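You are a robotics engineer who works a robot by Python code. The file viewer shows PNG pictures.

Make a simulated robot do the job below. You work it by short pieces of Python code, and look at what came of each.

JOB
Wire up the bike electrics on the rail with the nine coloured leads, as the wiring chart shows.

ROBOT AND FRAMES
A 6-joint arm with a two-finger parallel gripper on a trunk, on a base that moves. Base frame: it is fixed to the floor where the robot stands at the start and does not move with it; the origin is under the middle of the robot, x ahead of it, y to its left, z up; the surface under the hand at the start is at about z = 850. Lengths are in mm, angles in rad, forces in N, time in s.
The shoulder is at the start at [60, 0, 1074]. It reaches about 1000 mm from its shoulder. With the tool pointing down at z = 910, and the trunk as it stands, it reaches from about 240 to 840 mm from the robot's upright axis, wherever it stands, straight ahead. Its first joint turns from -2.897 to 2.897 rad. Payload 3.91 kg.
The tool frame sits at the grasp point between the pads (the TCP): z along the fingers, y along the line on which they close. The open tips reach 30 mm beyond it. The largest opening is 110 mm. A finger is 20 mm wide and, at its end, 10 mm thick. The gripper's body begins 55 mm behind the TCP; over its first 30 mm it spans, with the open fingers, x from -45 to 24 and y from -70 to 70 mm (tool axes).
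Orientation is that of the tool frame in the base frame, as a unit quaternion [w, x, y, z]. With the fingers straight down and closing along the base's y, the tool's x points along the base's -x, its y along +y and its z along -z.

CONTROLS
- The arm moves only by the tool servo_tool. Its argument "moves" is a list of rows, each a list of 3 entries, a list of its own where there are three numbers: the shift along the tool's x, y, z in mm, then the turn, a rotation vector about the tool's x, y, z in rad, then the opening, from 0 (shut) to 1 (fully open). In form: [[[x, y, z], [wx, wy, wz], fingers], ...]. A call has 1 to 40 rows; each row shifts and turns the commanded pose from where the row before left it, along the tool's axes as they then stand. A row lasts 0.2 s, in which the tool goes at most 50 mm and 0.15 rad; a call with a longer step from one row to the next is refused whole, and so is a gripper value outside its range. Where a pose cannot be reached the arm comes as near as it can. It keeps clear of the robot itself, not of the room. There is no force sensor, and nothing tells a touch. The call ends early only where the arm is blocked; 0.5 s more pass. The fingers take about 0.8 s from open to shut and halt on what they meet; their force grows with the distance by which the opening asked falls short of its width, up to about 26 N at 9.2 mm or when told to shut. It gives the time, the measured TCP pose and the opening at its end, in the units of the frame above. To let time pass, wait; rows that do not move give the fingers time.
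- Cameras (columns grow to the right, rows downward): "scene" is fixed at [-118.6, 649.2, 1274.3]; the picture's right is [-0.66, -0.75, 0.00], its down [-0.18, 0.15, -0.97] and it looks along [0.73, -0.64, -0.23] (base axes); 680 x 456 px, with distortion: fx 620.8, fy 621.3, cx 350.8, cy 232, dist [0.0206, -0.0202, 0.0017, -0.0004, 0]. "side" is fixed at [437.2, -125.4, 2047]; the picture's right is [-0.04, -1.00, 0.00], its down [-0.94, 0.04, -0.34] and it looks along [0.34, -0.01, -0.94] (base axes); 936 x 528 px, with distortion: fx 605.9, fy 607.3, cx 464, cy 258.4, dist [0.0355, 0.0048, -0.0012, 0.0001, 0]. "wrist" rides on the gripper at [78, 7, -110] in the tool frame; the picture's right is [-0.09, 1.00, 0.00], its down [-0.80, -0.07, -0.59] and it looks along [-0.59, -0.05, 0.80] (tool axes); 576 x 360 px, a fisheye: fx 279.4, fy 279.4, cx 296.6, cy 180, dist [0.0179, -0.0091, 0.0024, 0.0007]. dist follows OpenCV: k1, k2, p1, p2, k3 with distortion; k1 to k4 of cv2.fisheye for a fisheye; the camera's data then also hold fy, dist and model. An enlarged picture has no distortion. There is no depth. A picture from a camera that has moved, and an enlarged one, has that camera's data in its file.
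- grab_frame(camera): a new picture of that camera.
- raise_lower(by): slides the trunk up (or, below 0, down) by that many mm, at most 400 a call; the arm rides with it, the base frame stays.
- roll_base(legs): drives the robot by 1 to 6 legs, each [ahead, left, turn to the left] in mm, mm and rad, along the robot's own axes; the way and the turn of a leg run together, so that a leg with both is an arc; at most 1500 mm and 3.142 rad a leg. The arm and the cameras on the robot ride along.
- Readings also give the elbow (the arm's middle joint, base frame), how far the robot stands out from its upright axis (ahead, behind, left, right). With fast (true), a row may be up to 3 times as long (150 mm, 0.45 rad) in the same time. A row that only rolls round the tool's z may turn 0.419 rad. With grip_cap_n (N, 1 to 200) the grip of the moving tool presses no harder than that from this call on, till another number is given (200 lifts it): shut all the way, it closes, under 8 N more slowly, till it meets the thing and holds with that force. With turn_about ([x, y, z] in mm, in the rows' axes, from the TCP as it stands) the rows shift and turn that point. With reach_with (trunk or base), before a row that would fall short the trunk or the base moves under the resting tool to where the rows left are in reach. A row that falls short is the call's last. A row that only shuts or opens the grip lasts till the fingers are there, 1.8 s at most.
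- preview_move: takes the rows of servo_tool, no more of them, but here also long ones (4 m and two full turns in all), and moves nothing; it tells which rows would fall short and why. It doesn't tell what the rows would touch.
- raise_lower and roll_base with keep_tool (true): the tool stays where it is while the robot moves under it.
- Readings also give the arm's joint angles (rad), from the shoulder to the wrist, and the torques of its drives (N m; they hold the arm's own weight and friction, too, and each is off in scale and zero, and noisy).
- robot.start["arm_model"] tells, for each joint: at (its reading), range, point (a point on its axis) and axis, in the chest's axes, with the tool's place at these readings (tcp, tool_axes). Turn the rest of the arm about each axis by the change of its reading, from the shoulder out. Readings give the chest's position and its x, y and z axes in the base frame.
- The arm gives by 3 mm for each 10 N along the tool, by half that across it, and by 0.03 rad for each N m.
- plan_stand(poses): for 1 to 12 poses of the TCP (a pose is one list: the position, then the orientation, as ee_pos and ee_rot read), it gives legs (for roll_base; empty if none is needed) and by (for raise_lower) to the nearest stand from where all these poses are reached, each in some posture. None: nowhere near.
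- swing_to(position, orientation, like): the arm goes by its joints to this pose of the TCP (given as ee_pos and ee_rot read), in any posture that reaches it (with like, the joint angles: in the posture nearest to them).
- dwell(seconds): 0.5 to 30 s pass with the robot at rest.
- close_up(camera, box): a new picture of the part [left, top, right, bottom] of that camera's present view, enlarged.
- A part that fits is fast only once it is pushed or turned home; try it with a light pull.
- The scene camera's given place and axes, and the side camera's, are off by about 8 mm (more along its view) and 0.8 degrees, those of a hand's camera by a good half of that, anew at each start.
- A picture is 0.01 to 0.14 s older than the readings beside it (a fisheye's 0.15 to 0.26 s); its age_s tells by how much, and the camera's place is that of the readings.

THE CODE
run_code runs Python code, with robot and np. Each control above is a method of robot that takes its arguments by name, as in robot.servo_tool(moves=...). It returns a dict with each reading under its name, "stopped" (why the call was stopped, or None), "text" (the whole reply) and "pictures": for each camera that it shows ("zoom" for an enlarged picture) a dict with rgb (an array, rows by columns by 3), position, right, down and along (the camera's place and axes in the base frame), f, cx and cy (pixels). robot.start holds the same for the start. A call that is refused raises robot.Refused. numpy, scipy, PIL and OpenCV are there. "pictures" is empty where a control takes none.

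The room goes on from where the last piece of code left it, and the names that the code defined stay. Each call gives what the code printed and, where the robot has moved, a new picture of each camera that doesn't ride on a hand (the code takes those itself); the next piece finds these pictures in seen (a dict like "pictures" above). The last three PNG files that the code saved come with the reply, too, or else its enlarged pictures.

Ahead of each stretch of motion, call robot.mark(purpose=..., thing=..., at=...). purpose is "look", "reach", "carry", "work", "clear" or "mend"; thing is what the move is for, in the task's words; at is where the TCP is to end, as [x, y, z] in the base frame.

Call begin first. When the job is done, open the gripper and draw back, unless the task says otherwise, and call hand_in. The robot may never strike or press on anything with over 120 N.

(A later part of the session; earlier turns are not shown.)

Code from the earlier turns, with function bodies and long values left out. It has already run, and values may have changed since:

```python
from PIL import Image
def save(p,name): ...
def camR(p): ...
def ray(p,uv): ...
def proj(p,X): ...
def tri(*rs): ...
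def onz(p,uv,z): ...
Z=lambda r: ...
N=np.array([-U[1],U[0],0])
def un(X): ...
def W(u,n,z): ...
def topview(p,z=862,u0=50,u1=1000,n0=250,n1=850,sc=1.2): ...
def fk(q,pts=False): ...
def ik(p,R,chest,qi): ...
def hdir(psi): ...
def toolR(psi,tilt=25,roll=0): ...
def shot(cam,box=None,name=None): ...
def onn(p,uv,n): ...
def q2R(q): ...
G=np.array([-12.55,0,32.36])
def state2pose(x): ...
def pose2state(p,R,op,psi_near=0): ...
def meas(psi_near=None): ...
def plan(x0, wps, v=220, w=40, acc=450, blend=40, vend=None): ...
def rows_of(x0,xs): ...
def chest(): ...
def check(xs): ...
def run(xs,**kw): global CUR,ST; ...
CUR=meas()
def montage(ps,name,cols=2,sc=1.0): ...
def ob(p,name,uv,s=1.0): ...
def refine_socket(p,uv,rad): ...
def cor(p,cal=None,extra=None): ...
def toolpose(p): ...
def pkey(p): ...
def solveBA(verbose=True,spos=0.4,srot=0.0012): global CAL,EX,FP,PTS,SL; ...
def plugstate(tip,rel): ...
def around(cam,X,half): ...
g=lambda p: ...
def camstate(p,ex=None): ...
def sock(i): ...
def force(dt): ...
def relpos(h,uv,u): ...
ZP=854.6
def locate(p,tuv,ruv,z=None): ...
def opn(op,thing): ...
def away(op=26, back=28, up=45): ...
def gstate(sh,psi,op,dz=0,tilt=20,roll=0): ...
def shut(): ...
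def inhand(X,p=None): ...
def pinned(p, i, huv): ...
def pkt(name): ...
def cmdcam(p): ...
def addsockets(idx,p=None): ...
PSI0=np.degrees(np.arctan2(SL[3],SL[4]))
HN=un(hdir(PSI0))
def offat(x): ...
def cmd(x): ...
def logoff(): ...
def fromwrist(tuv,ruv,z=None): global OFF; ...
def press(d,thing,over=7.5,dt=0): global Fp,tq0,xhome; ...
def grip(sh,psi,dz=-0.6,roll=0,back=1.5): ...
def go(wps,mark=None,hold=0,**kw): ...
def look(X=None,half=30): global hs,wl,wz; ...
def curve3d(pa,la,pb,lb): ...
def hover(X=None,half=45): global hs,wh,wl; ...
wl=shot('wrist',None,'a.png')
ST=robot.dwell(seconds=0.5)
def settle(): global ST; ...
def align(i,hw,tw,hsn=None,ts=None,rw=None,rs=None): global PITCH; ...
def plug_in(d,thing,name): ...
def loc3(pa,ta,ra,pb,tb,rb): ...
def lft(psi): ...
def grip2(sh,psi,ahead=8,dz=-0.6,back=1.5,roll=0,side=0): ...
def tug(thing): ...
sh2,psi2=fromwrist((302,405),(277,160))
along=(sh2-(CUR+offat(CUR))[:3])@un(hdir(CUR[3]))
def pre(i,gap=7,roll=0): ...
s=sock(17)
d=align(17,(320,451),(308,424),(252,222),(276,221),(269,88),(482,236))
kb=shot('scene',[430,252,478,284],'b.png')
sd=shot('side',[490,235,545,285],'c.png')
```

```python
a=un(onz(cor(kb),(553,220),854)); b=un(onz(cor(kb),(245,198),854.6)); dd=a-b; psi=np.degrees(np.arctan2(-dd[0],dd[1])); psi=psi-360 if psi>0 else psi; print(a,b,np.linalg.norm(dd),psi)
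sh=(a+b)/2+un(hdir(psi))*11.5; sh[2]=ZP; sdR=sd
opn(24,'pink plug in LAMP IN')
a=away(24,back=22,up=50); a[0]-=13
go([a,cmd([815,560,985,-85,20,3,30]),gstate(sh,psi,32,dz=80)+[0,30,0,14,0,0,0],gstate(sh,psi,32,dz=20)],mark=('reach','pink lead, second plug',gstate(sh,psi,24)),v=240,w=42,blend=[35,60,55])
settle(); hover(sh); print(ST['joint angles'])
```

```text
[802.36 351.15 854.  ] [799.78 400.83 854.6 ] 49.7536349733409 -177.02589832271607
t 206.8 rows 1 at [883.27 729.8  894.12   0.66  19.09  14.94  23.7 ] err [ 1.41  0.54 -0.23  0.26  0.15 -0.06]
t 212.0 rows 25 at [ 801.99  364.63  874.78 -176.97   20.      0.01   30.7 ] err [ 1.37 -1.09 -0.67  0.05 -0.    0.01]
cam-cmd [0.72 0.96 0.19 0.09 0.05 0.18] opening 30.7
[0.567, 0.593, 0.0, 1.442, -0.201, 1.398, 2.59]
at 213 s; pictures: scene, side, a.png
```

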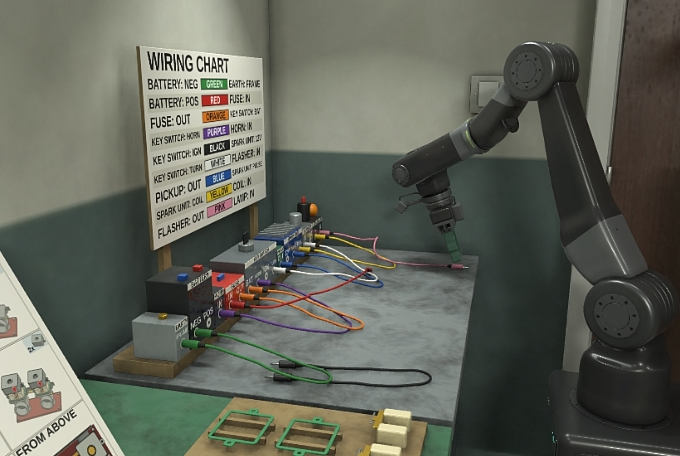

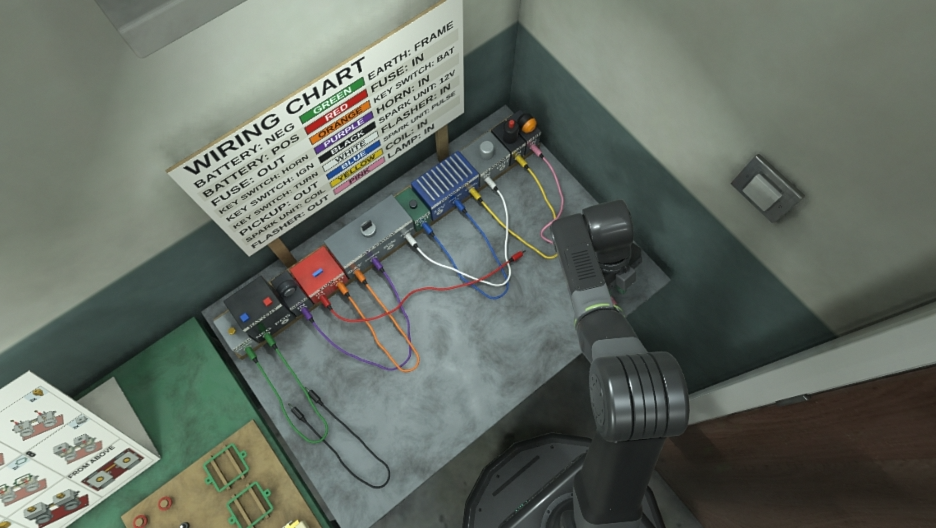

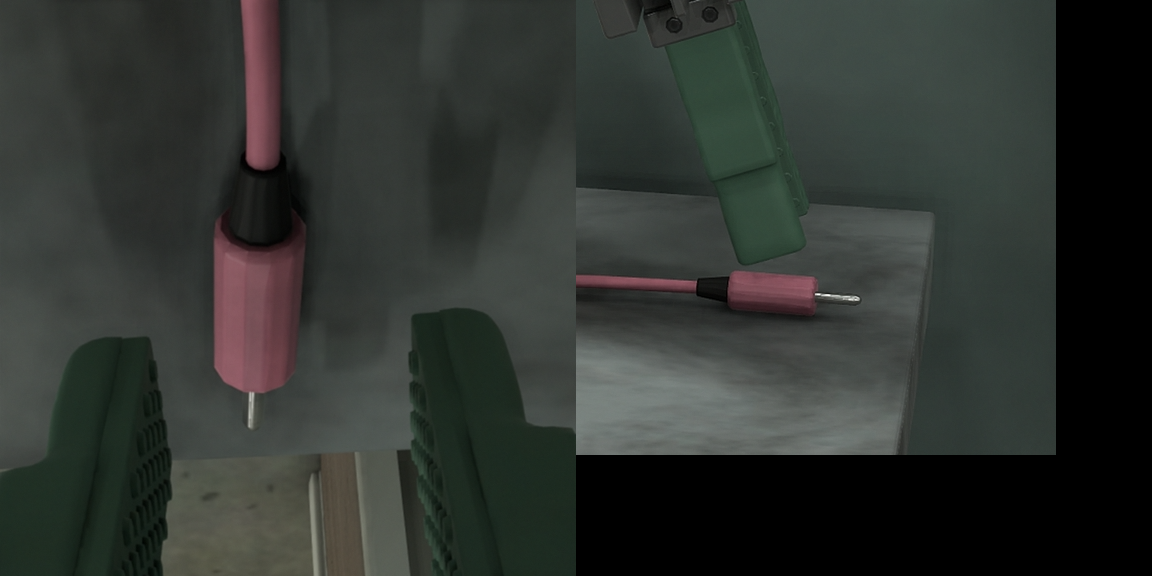

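```python
sh,psi=fromwrist((252,421),(263,161))
assert np.linalg.norm((sh-CUR[:3])[:2])<9
grip(sh,psi)
s=sock(15)
go([cmd([812,385,925,-160,20,0,0]),cmd([835,530,985,-80,20,0,0]),cmd([s[0]+3,s[1]-55,s[2]+36,-8,20,0,0]),pre(15)],mark=('carry','pink lead to FLASHER OUT'),v=170,w=42,blend=[45,60,25])
settle(); look(); logoff()
```

```text
plug [796.58 363.22 854.6 ] psi -184.2 L 49.3 shift [ -4.98  -2.02 -20.35]
t 214.3 rows 5 at [ 797.54  366.    855.79 -183.91   20.01   -0.1    10.4 ] err [ 1.7   1.34  1.56  0.26  0.01 -0.1 ]
grip 10.4
t 219.9 rows 25 at [799.83 713.87 895.04   0.47  19.89  -0.1   10.5 ] err [ 1.16  0.9   0.54  0.07 -0.11 -0.1 ]
cam-cmd [ 1.63  1.   -0.64 -0.18 -0.06 -0.04] opening 10.7
at 220 s; pictures: scene, side, a.png
```

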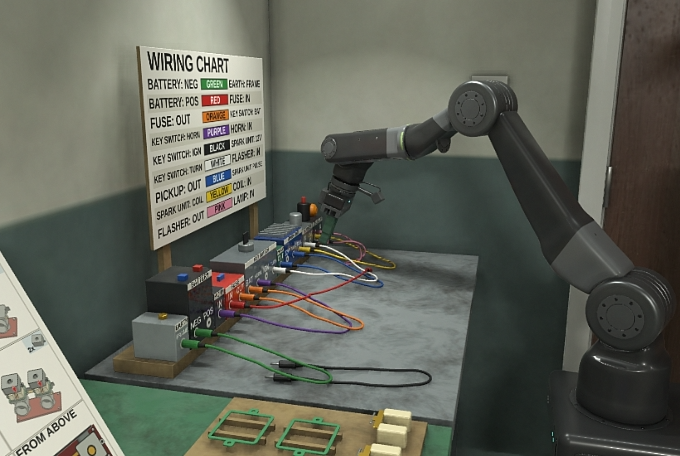

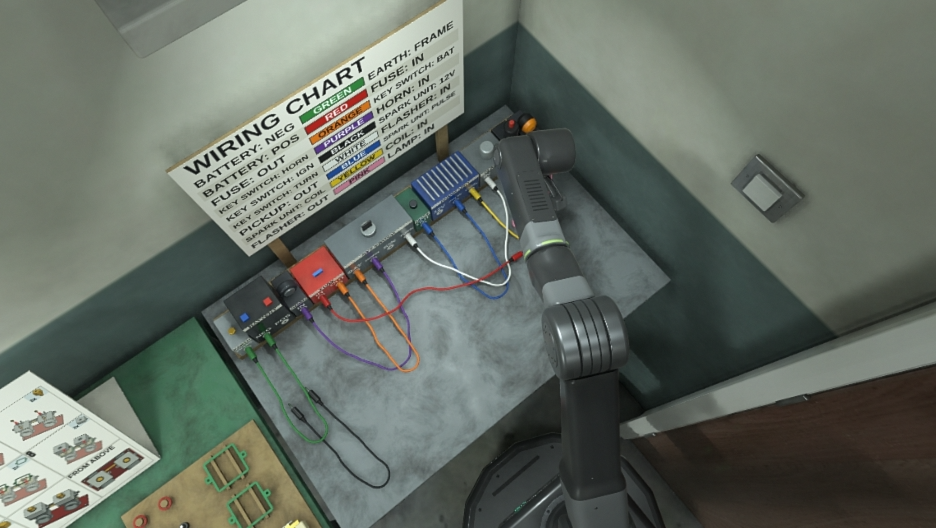

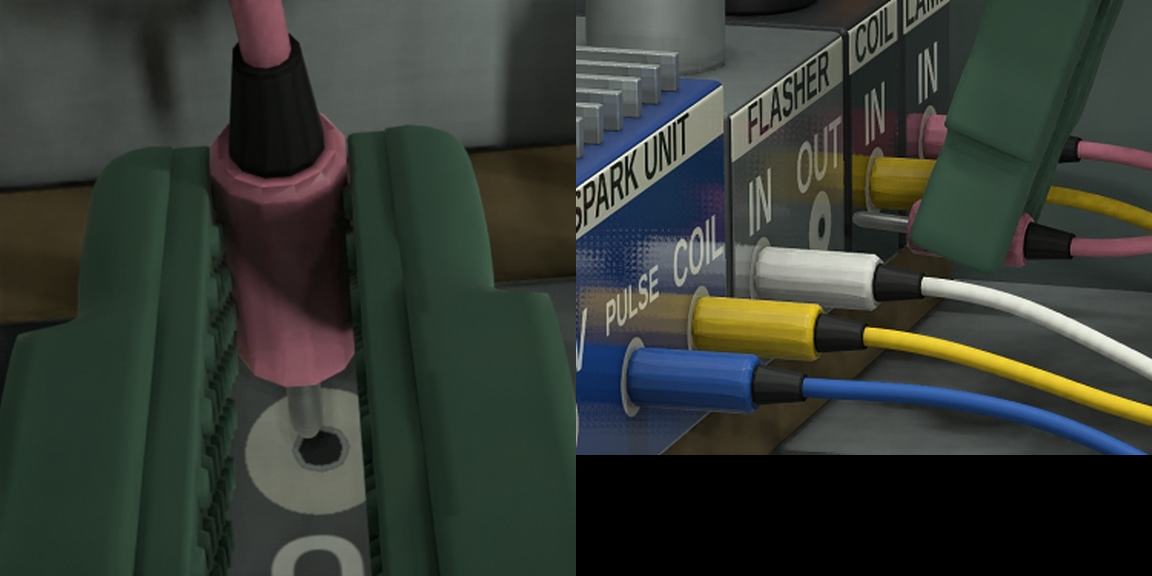

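```python
d=align(15,(321,449),(306,421),(246,228),(284,219),(265,52),(496,246))
plug_in(d,'pink','FLASHER OUT')
kb=shot('scene',[345,254,393,286],'b.png'); sd=shot('side',[490,235,545,285],'c.png')
```

```text
shifts [ 1.06 -0.19 -0.26] [-0.    0.34  0.39] res 0.14 hole-tip [-1.18  8.45 -2.19] in hand [12.22 -0.15  1.78]
len 48.4 yaw -0.2 pitch 3.4
t 222.3 rows 9 at [797.53 735.35 890.97   0.53  16.03  -0.24  10.7 ] err [ 0.18 -5.58 -2.16  0.13 -1.05 -0.24]
push [ 2.5  16.01  1.44] short of home -1.121120645575843
t 223.1 rows 3 at [797.62 735.32 890.91   0.5   16.43   0.    10.7 ] err [ 0.21  3.69 -2.21  0.1   0.35  0.  ]
pull [-1.8  -6.46  1.41] short of home -1.092171367181777
cam-cmd [ 2.23  2.6  -1.61  0.11  0.26  0.07] opening 10.7
at 223 s; pictures: scene, side, a.png, b.png, c.png
```

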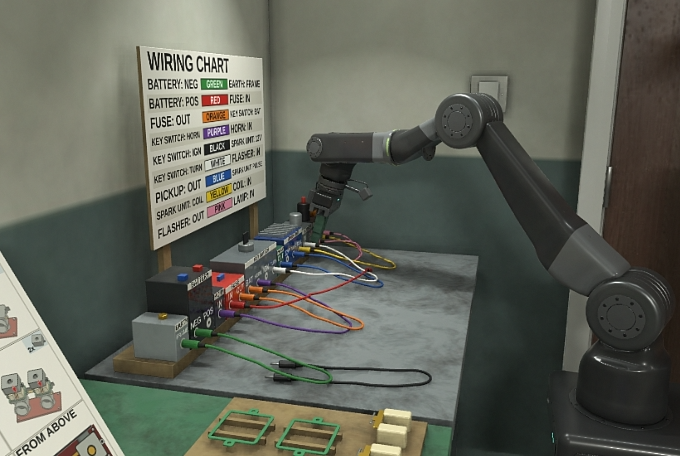

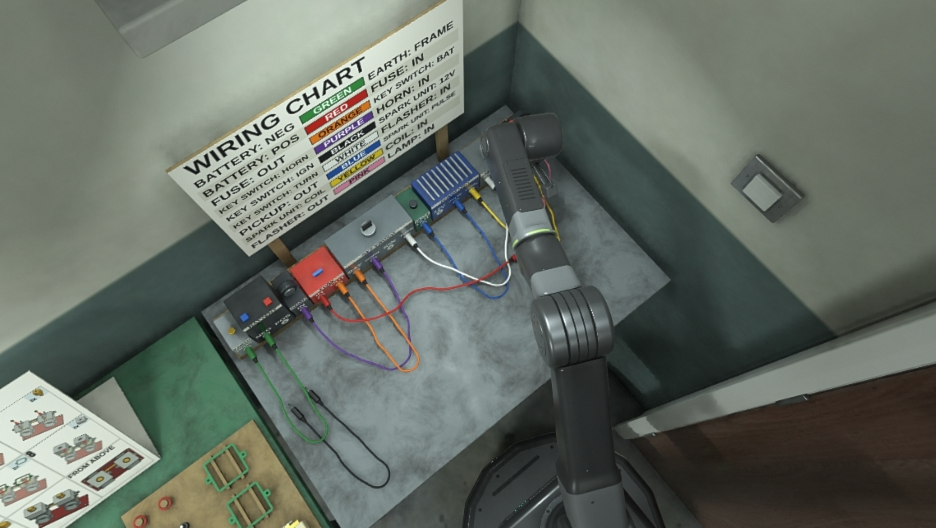

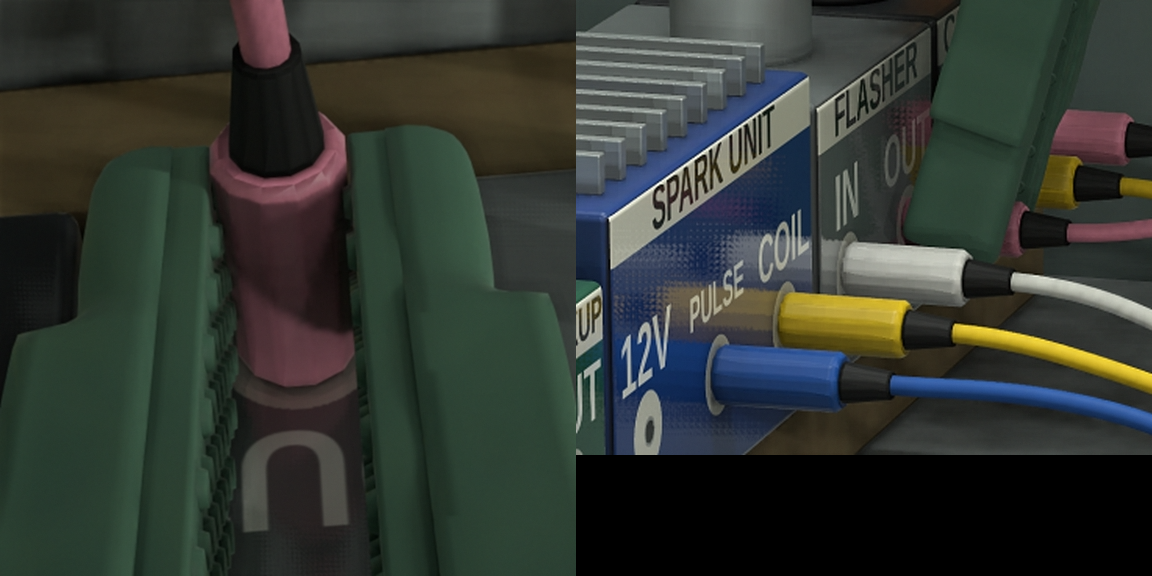

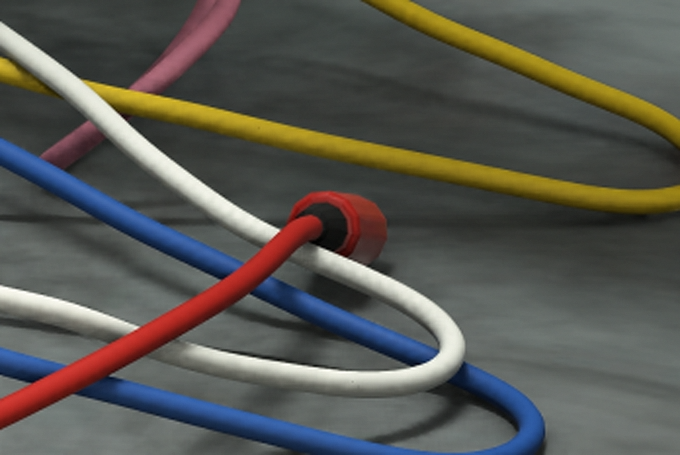

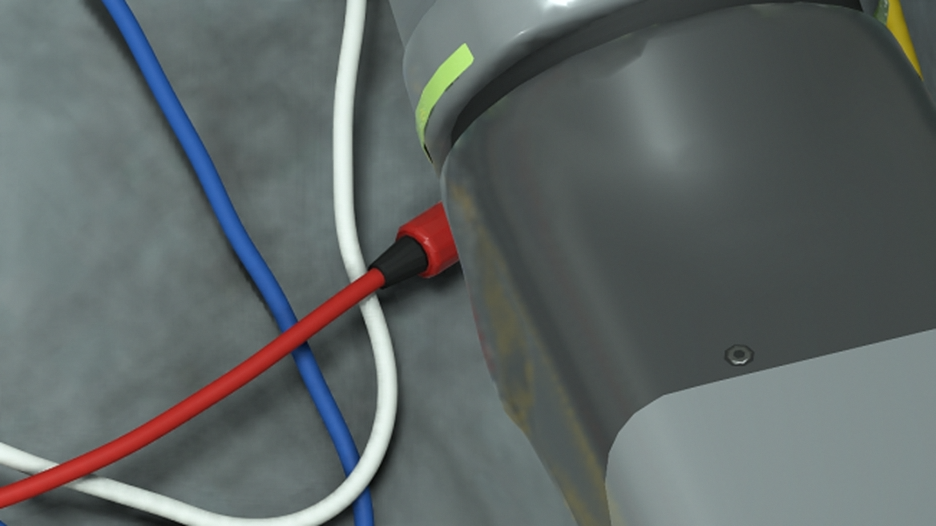

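```python
Rr,e=tri(ray(cor(sdR),(376,277)),ray(cor(kb),(311,228))); print(un(Rr),e)
o,dv=ray(cor(sdR),(555,167)); ts=np.linspace(1150,1400,2501); P=o+ts[:,None]*dv; L=np.linalg.norm(P-Rr,axis=1); ok=P[:,2]<Rr[2]; j=np.argmin(np.abs(L-49.8)+1e3*(~ok)); print('tip by length',un(P[j]))
T=onz(cor(sdR),(555,167),850.0); shR,psi,L,pit=plugstate(T,Rr); print(shR,psi,L,pit)
for uv in ((343,180),(345,100),(352,250)):
    ra=ray(cor(sdR),uv); res=[tri(ra,ray(cor(kb),b)) for b in np.r_[np.linspace((0,38),(130,138),40),np.linspace((130,138),(250,228),40),np.linspace((250,228),(370,280),40)]]; X=min(res,key=lambda r:r[1][0])[0]; q=un(X)-shR; print('white',round(q@un(hdir(psi)),1),round(q@lft(psi),1),round(un(X)[2],1))
for uv in ((440,5),(525,65)): q=un(onz(cor(sdR),uv,858))-shR; print('yellow',round(q@un(hdir(psi)),1),round(q@lft(psi),1))
```

```text
[684.99 567.07 865.19] [0.1854184998410377, 0.18541849984135106]
tip by length [732.4  567.25 849.9 ]
[719.49 567.18 854.13] -89.81486564482876 49.75200904174214 -17.775000804735566
white -27.5 19.3 867.6
white -17.6 31.4 871.4
white -34.2 7.8 863.6
yellow 14.4 39.1
yellow 19.6 18.6
at 223 s; pictures: none, as the robot has not moved
```

```python
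h=un(hdir(psi)); l=lft(psi); TR,RR=T,Rr
opn(22,'pink plug in FLASHER OUT')
a=away(22,back=24,up=52); a[4]=18
go([a,gstate(shR+h*4,psi,21,dz=95,tilt=8)+[10,25,0,14,0,0,0],gstate(shR+h*4,psi,21,dz=22,tilt=5)],mark=('reach','red lead, second plug',gstate(shR,psi,21,tilt=5)),v=220,w=42,blend=[35,55])
settle(); hover(shR); c=cor(wh); print(proj(c,TR+(RR-TR)*0.04),proj(c,RR),wh['f'])
```

```text
t 224.0 rows 1 at [797.49 731.8  894.2    0.51  15.85  -0.06  21.7 ] err [ 0.08  0.17  1.07  0.11 -0.23 -0.06]
t 227.5 rows 15 at [722.18 567.85 877.32 -89.54   4.87  -0.04  21.7 ] err [ 0.02  0.58  0.64  0.28 -0.13 -0.04]
cam-cmd [-0.6   1.55 -0.98  0.32 -0.04  0.13] opening 21.7
[299.48 422.86] [272.41 188.49] 1247.0
at 228 s; pictures: scene, side, a.png
```

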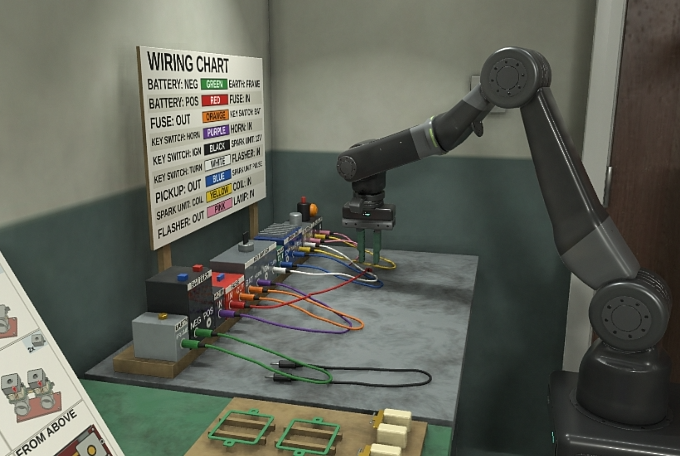

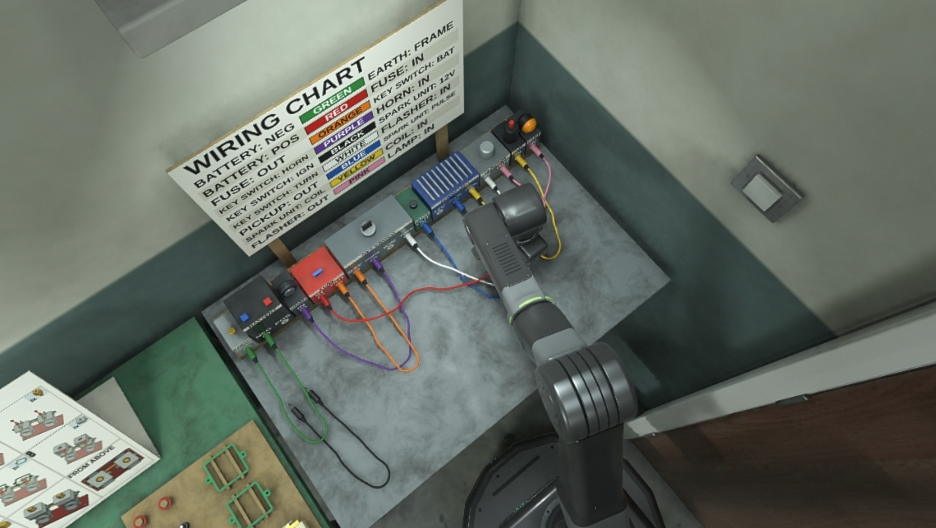

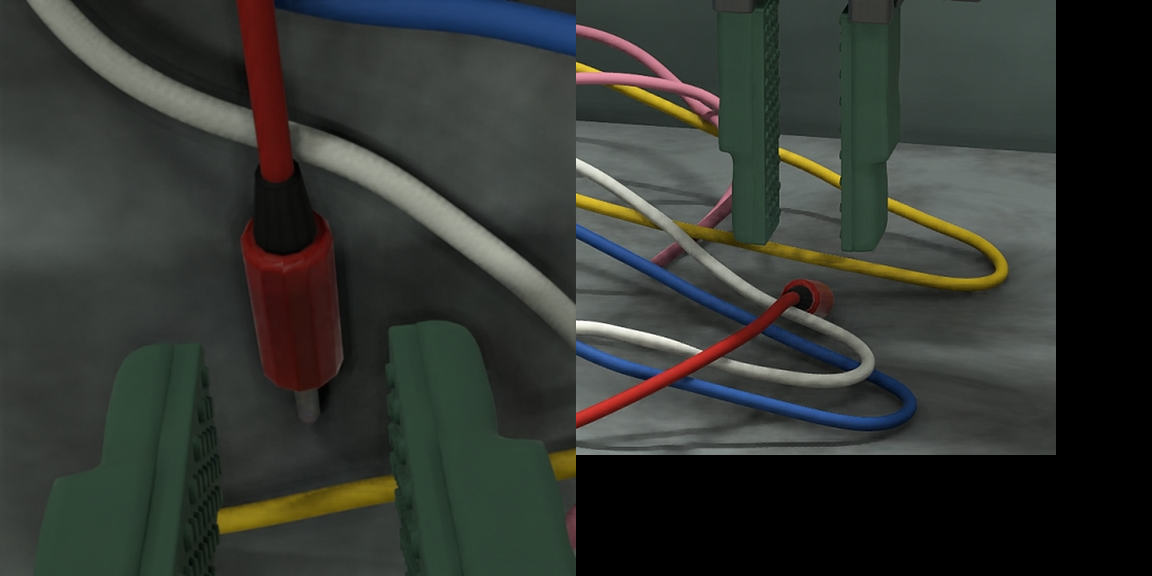

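```python
x=gstate(shR-h*1.2+l*0.3,psi,21,dz=-1.2,tilt=5); c=x.copy(); c[6]=0
run(list(plan(CUR,[gstate(shR+h*3,psi,21,dz=0,tilt=5),x],v=50,acc=200,blend=4))+[c]); print(ST['opening']); assert 9<ST['opening']<12
wg=shot('wrist',[256,110,346,200],'b.png')
s=sock(2); pr=pre(2,gap=8); pr[4]=22
go([cmd([700,575,930,-80,14,0,0]),cmd([520,620,975,-30,20,0,0]),cmd([s[0]+22,s[1]-52,s[2]+42,6,22,0,0]),pr],mark=('carry','red lead to BATTERY POS'),v=170,w=42,blend=[45,70,28])
settle(); look(); logoff()
```

```text
t 229.8 rows 5 at [718.48 567.38 853.94 -89.54   4.92   0.06  10.2 ] err [ 1.51 -0.18  0.46  0.27 -0.08  0.06]
10.2
t 234.6 rows 19 at [252.45 707.48 893.54   0.37  22.1   -0.14  10.2 ] err [ 0.72 -1.58 -0.05 -0.03  0.1  -0.14]
cam-cmd [ 3.12 -1.38 -0.38  0.    0.16 -0.06] opening 10.2
at 235 s; pictures: scene, side, b.png, a.png
```

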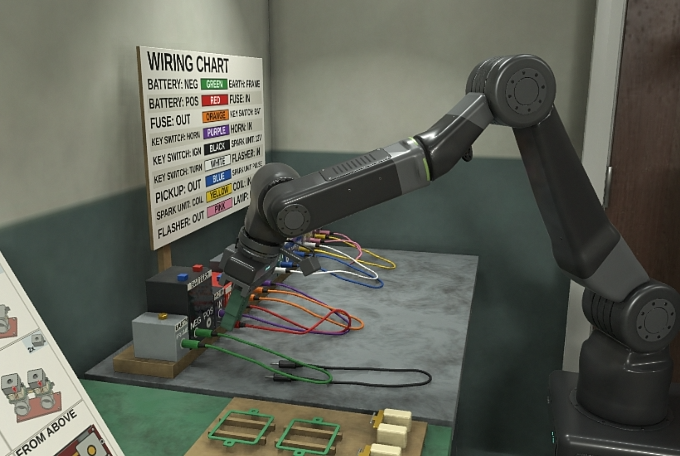

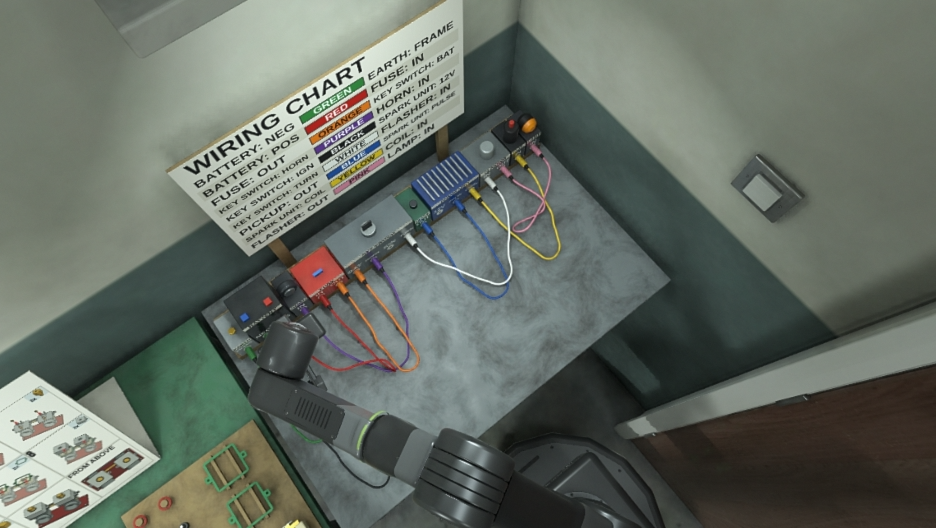

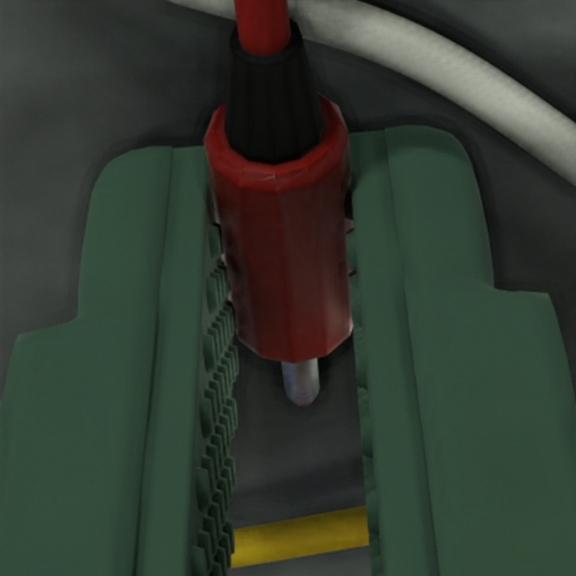

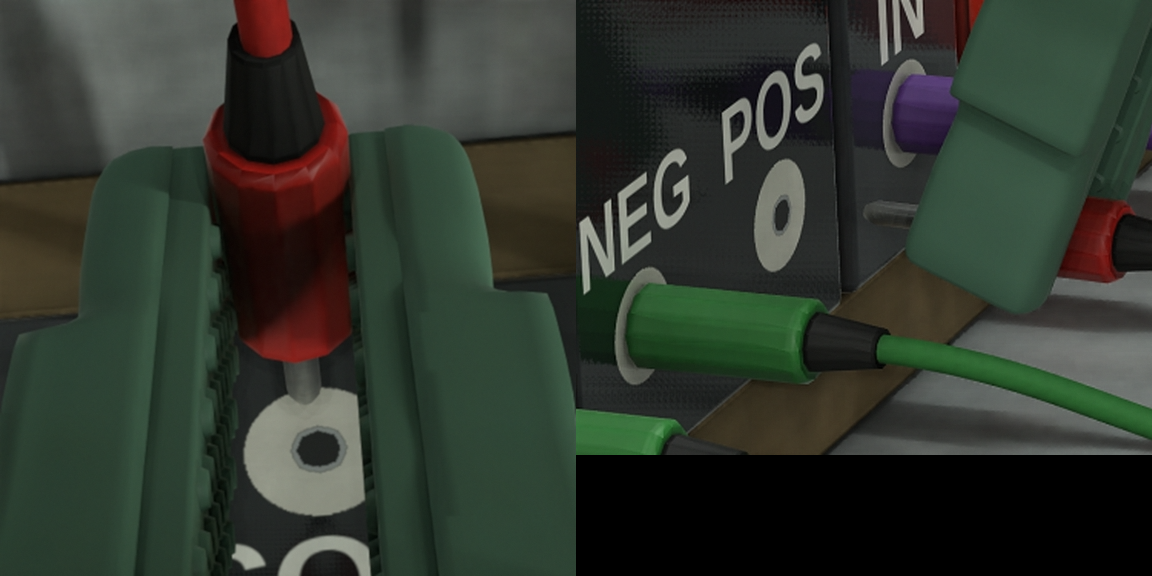

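```python
hs2=around('scene',W(*CUR[:3])-N*8,36); save(hs2,'b.png')
cw,e=pinned(wz,2,(319,449)); cs,e2=pinned(hs,2,(205,215))
T,res=tri(ray(cw,(303,389)),ray(cs,(298,211))); d=sock(2)-un(T); print(d,res,'in hand',inhand(T-e))
B,res=tri(ray(cw,(272,135)),ray(cs,(541,241))); v=un(T)-un(B); print(np.linalg.norm(v),np.degrees(np.arctan2(v[2],v[1])),res)
t,R=toolpose(wl); print('finger corner to face',sock(2)[1]-un(t+e+R@[-10,0,30])[1])
```

```text
[-0.98 14.26 -1.59] [0.11947280754668456, 0.11947280754705038] in hand [ 8.33 -0.15  0.49]
37.49406750055451 1.2044756609905516 [0.058053014931660034, 0.058053014931483765]
finger corner to face 25.81598003979275
at 235 s; pictures: b.png
```

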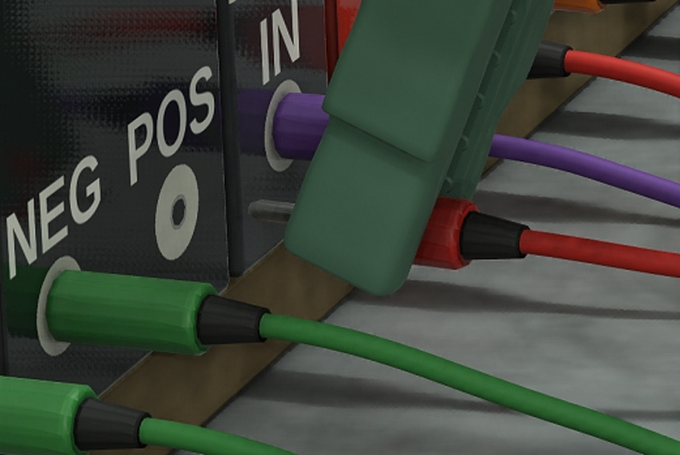

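```python
tq0=np.array(ST['joint torques']); dt=-1.5
x1=CUR.copy(); adv=d[1]-4; x1[:3]+=[d[0]-HN[0]*4,adv,d[2]-0.15*dt]; x1[4]+=dt
xh=x1.copy(); xh[:3]+=HN*(4+12.8); x2=xh.copy(); x2[:3]-=HN*3.2
go([x1,x2],mark=('work','red plug into BATTERY POS'),v=26,w=8,acc=100,blend=1.5)
print(force(np.array(ST['joint torques'])-tq0)); settle(); look(); wp=wz; hp=hs
```

```text
t 236.6 rows 6 at [252.52 729.82 892.89   0.26  20.26  -0.15  10.2 ] err [ 1.83 -3.1   0.66 -0.14 -0.24 -0.15]
[-0.32  6.74  0.43]
cam-cmd [ 2.15 -3.25  0.36 -0.   -0.3  -0.04] opening 10.3
at 237 s; pictures: scene, side, a.png
```

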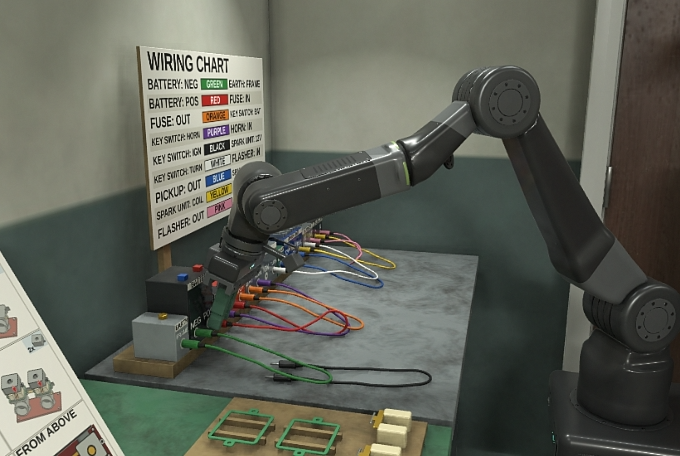

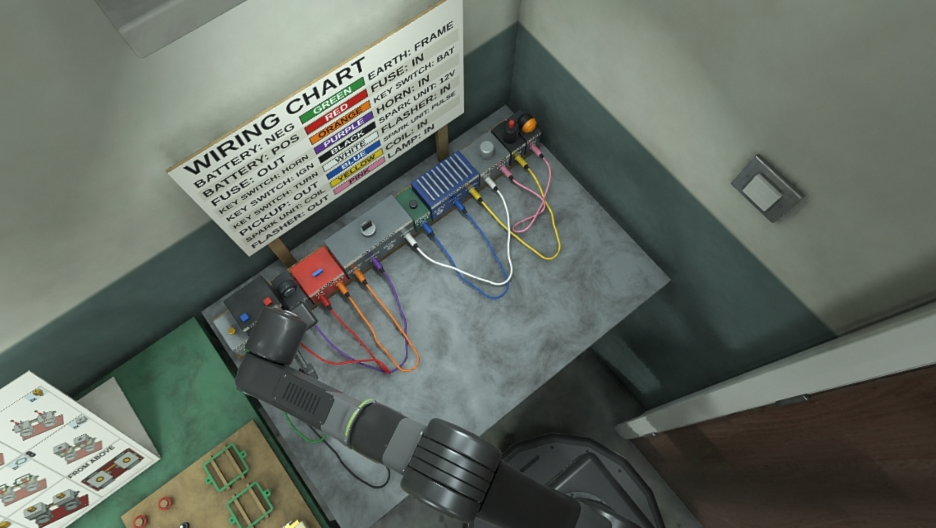

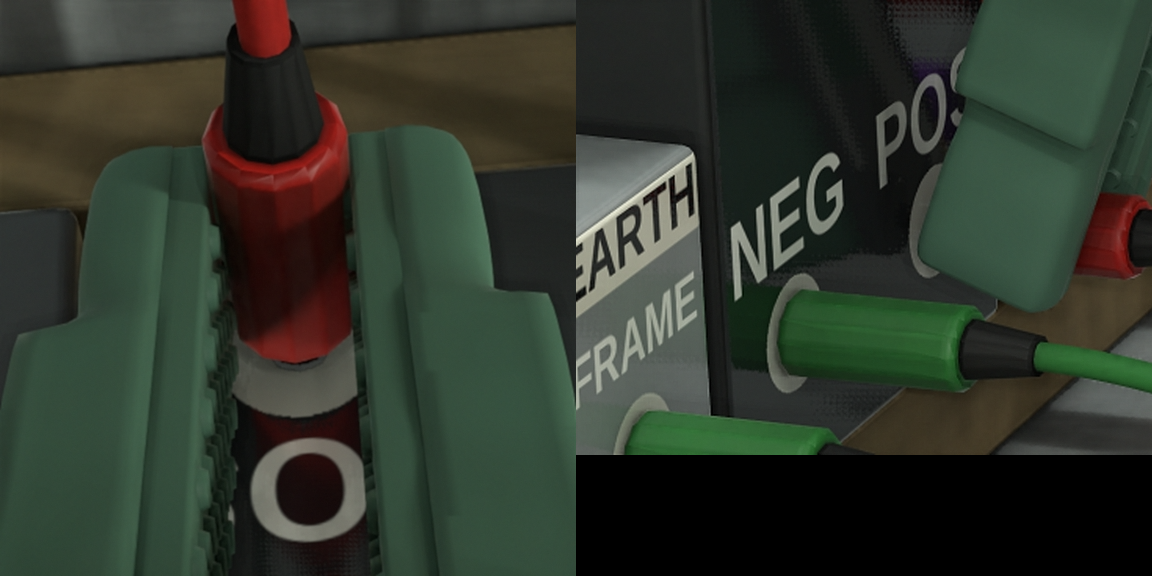

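```python
a=CUR.copy(); a[:3]-=HN*1.8; b=a.copy(); b[6]=18; c=b.copy(); c[:3]-=HN*3; c2=b.copy(); c2[:3]-=HN*6; e_=c2.copy(); e_[6]=0
run([a,b,c,c2,c2,e_]); print(ST['opening']); assert 9<ST['opening']<12
wq=shot('wrist',[256,110,346,200],'b.png')
tq0=np.array(ST['joint torques']); xhome=xh.copy(); xhome[:3]-=HN*6
x2=xhome.copy(); x2[:3]+=HN*6.7; x2[4]+=1.0
go([x2],v=26,w=8,acc=100); print('push',force(np.array(ST['joint torques'])-tq0),'short',xhome[1]-meas()[1])
tug('the red plug'); look()
kb=shot('scene',[250,340,346,404],'c.png')
```

```text
t 239.2 rows 6 at [251.34 724.52 893.25   0.42  20.66  -0.23  10.2 ] err [ 0.6  -0.6   1.03  0.02  0.16 -0.23]
10.2
t 240.1 rows 4 at [253.38 730.3  892.58   0.22  20.75   0.25  10.2 ] err [ 2.73 -6.52  0.36 -0.18 -0.75  0.25]
push [-0.64 13.65 -1.14] short -0.18254588540730765
t 240.9 rows 3 at [253.35 730.2  892.45   0.32  20.92  -0.29  10.2 ] err [ 2.62  2.69  0.23 -0.08  0.42 -0.29]
pull [ 0.3  -7.73  1.  ] short of home -0.08513859741344731
cam-cmd [ 2.09  1.92  1.52 -0.18  0.55 -0.16] opening 10.2
at 241 s; pictures: scene, side, b.png, a.png, c.png
```

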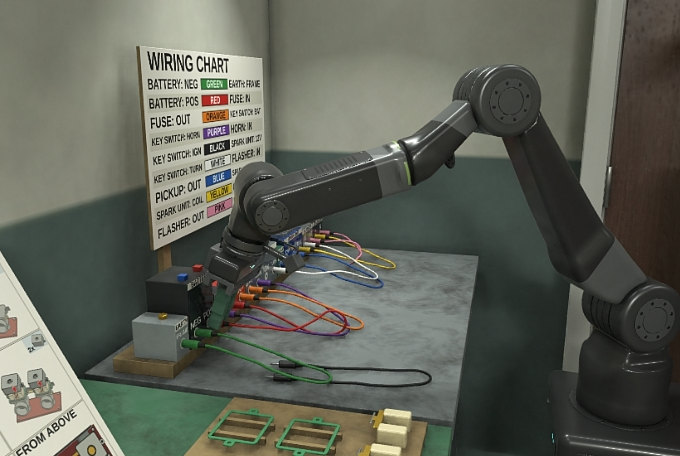

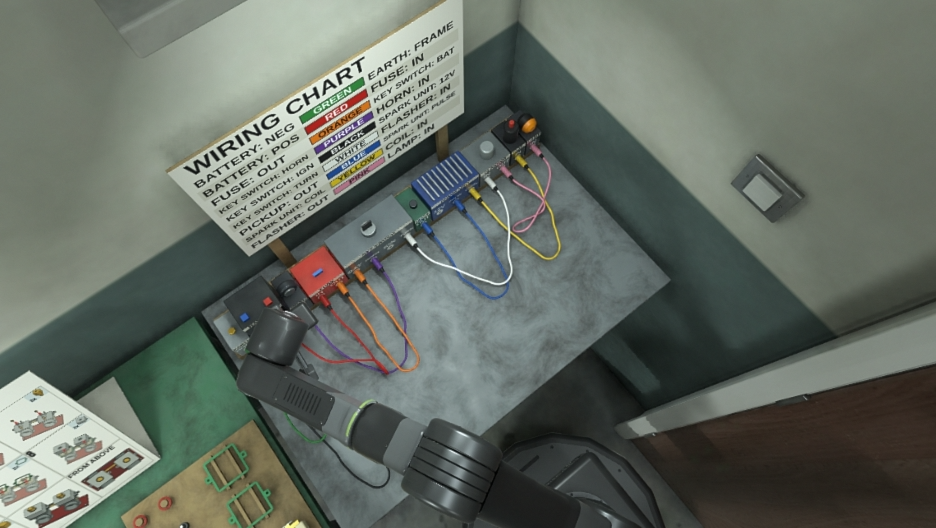

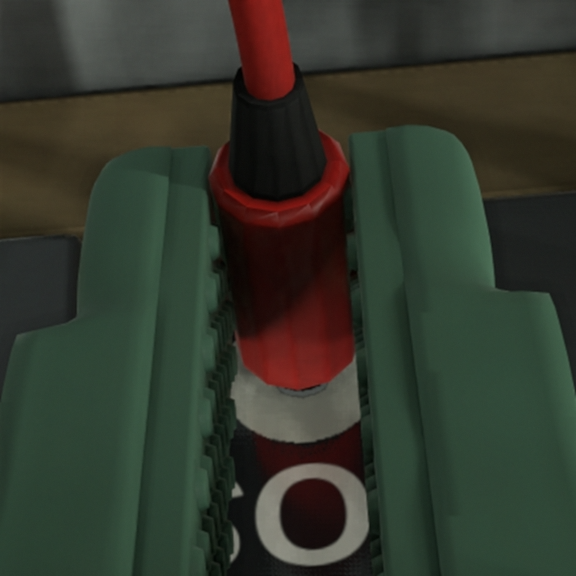

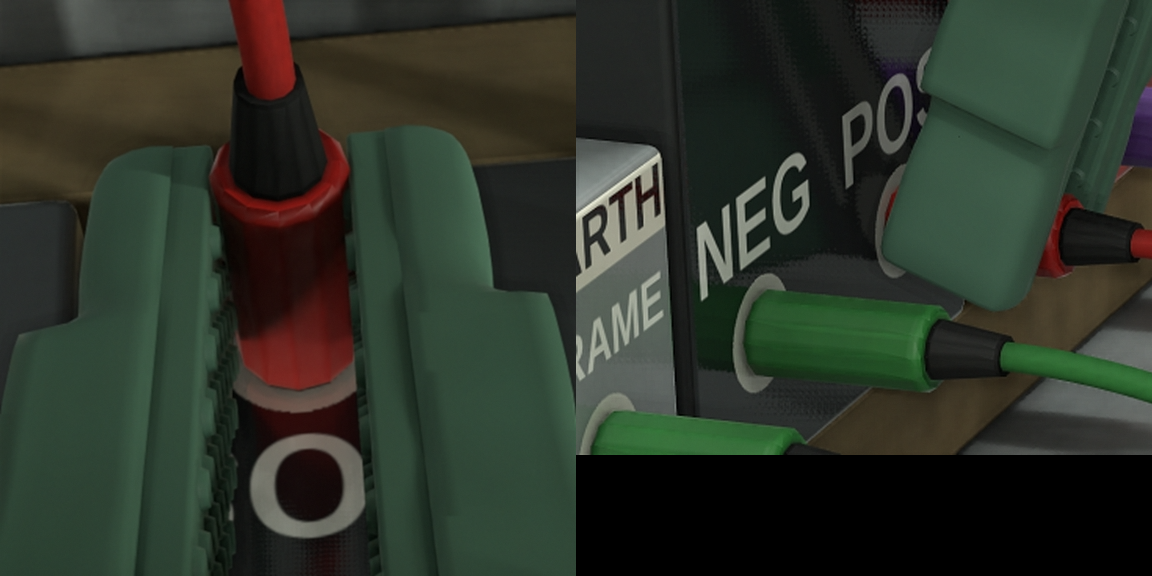

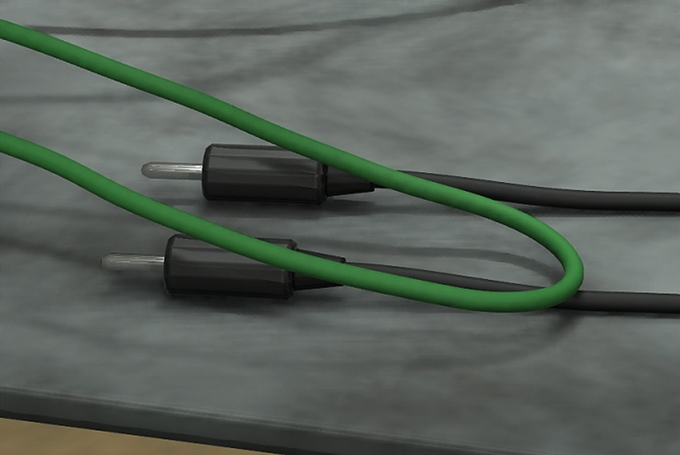

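```python
sc=shot('scene',name='c.png'); sd=shot('side',name='b.png')
kb=shot('scene',[240,320,370,407],'a.png')
print(PTS.get('k2t'),PTS.get('k2r'),un(PTS['k2t']),un(PTS['k2r']))
```

```text
[620.3  181.84 854.4 ] [585.28 146.03 854.48] [210.95 611.01 854.4 ] [219.86 561.72 854.48]
at 241 s; pictures: c.png, b.png, a.png
```

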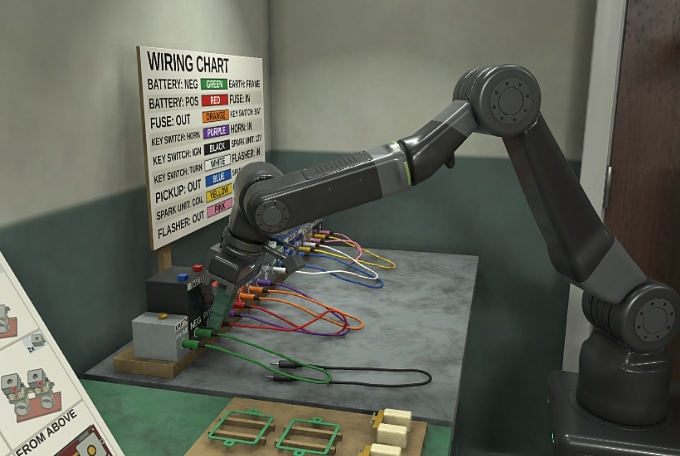

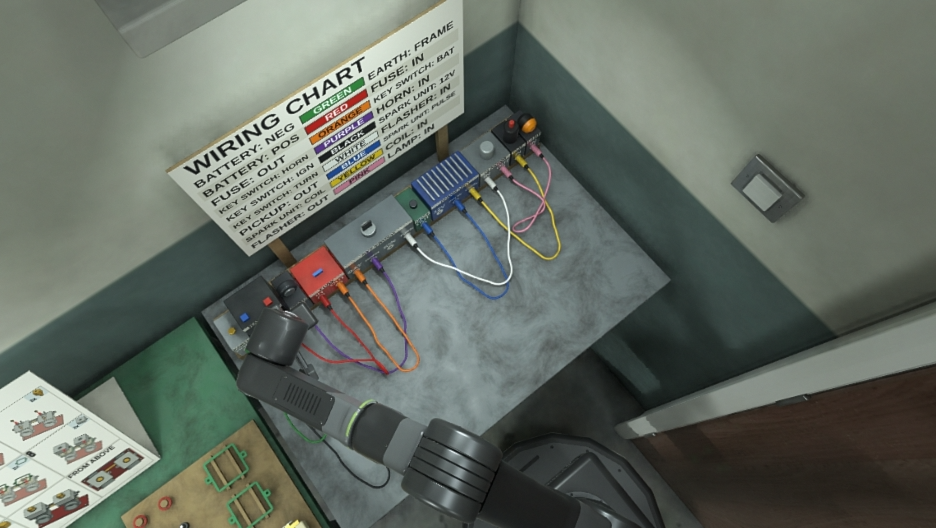

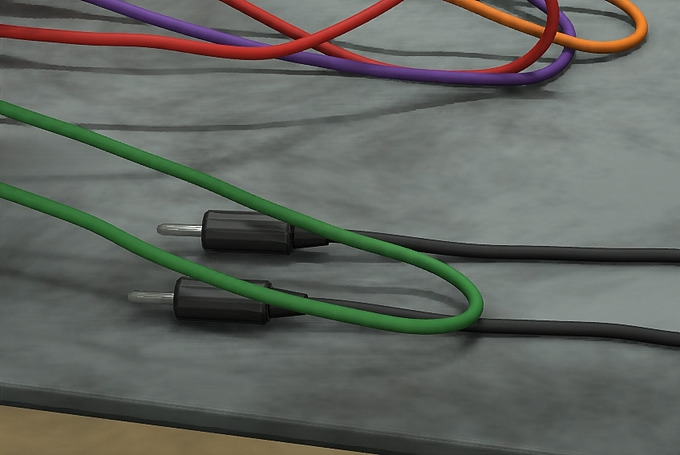

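```python
sh,psi,_,_=plugstate(PTS['k2t'],PTS['k2r']); print(sh,psi,G)
opn(24,'red plug in BATTERY POS')
hv=gstate(sh-lft(psi)*13,psi,23,dz=36)
go([away(24,back=22,up=48),gstate(sh-lft(psi)*15,psi,23,dz=80)+[0,15,0,0,0,0,0],hv],mark=('reach','black lead, right plug',gstate(sh,psi,23)),v=200,w=42,blend=[35,45]); settle()
hover(sh); sd=shot('side',[240,370,360,470],'b.png'); Image.fromarray(wl['rgb']).save('c.png')
```

```text
[213.37 597.61 854.42] 10.254884019009818 [-12.55   0.    32.36]
t 242.1 rows 1 at [251.35 725.72 891.89   0.27  20.51  -0.18  24.7 ] err [ 0.62 -1.79 -0.34 -0.13  0.01 -0.18]
t 244.1 rows 7 at [226.58 598.85 891.88  10.39  20.24   0.04  23.4 ] err [ 1.48 -2.02  1.54  0.14  0.24  0.04]
cam-cmd [ 1.16 -1.43 -0.83  0.08  0.21 -0.01] opening 23.4
at 245 s; pictures: scene, side, a.png, b.png, c.png
```

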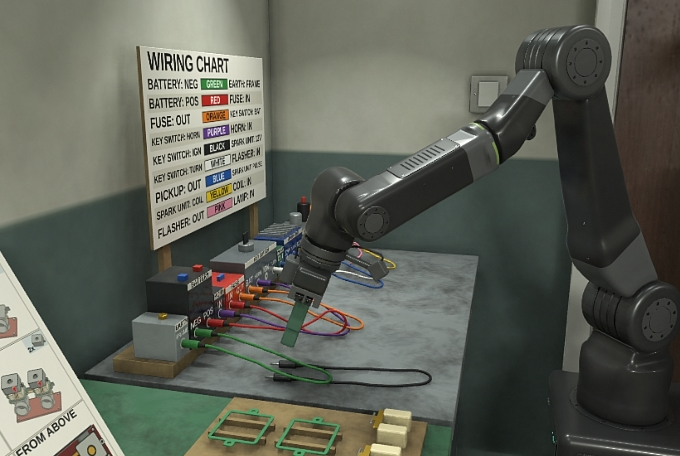

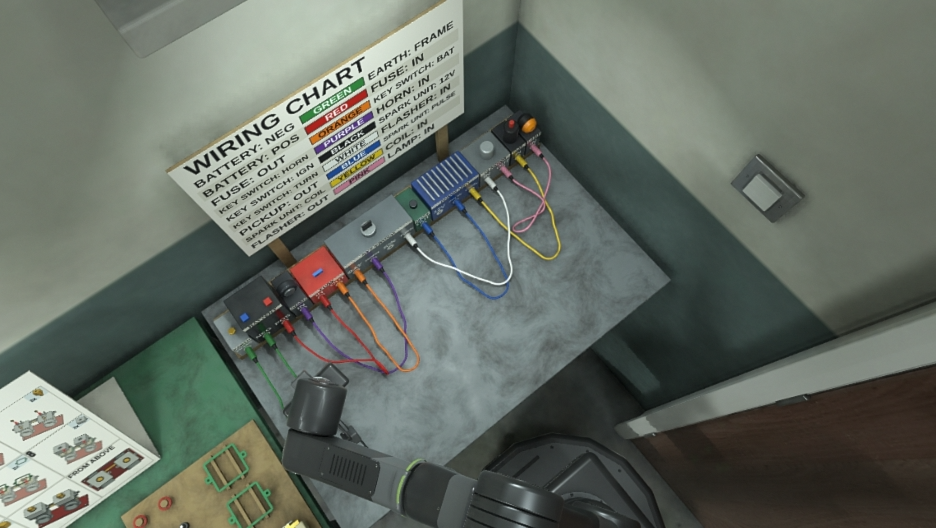

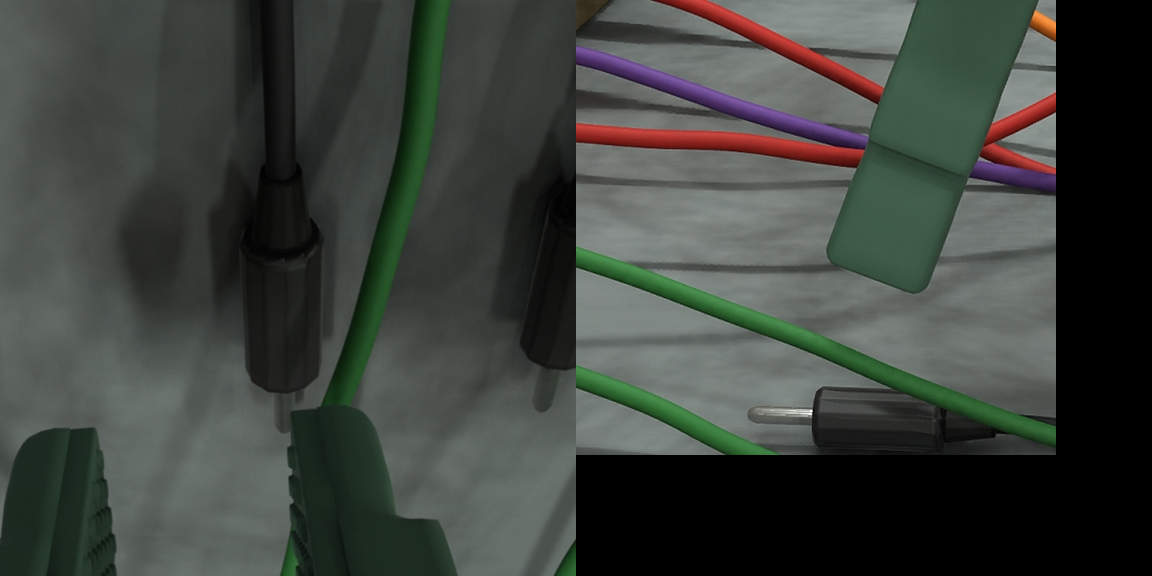

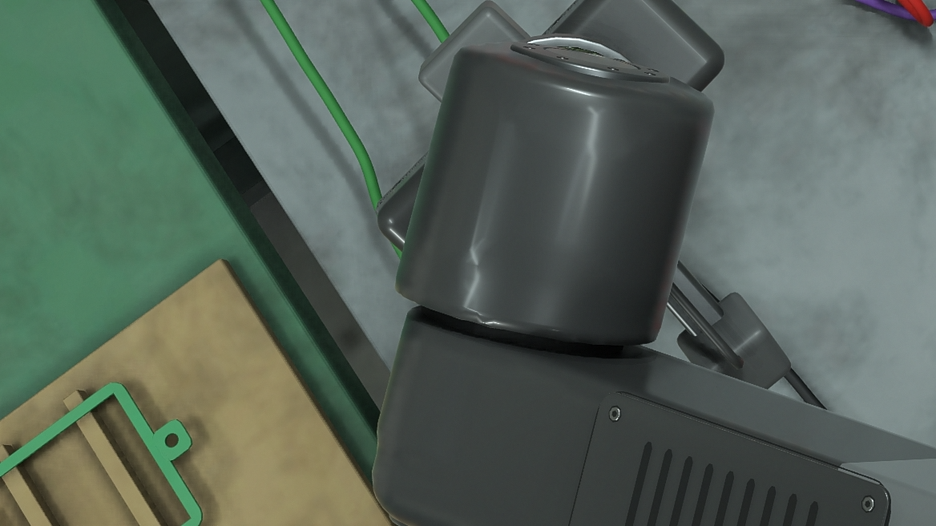

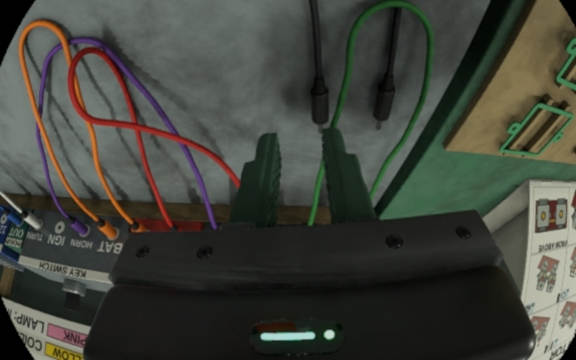

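```python
sh,psi=fromwrist((282,426),(280,172))
cw=cor(wh); cs=cor(hs)
gs=np.array([(576,258),(690,297),(800,336),(900,383),(975,411),(1052,437)],float)+[-576+100,0]
tt=np.linspace(0,len(gs)-1,200); gsi=np.c_[np.interp(tt,range(len(gs)),gs[:,0]),np.interp(tt,range(len(gs)),gs[:,1])]
h=un(hdir(psi)); l=lft(psi)
for p in [(340,400),(360,340),(378,280),(398,220),(413,160),(423,90)]:
    r=[tri(ray(cw,p),ray(cs,q)) for q in gsi]; k=np.argmin([a[1][0] for a in r]); X=un(r[k][0]); d=X-sh
    print(p,X,'ahead %.1f left %.1f'%(d@h,d@l),'res %.2f'%r[k][1][0])
print(un(tri(ray(cw,(282,426)),ray(cs,(752-476,414)))[0]))
```

```text
plug [212.87 598.37 854.6 ] psi 9.6 L 48.7 shift [-13.33  -1.4  -35.51]
(340, 400) [207.56 587.05 870.46] ahead -10.4 left 7.1 res 0.07
(360, 340) [206.35 578.17 867.9 ] ahead -19.0 left 9.8 res 0.09
(378, 280) [205.65 569.17 865.88] ahead -27.7 left 12.0 res 0.08
(398, 220) [204.76 561.03 864.2 ] ahead -35.6 left 14.2 res 0.04
(413, 160) [204.55 553.41 862.58] ahead -43.1 left 15.7 res 0.05
(423, 90) [205.12 545.37 860.45] ahead -51.1 left 16.5 res 0.04
[210.95 609.98 854.61]
at 245 s; pictures: none, as the robot has not moved
```

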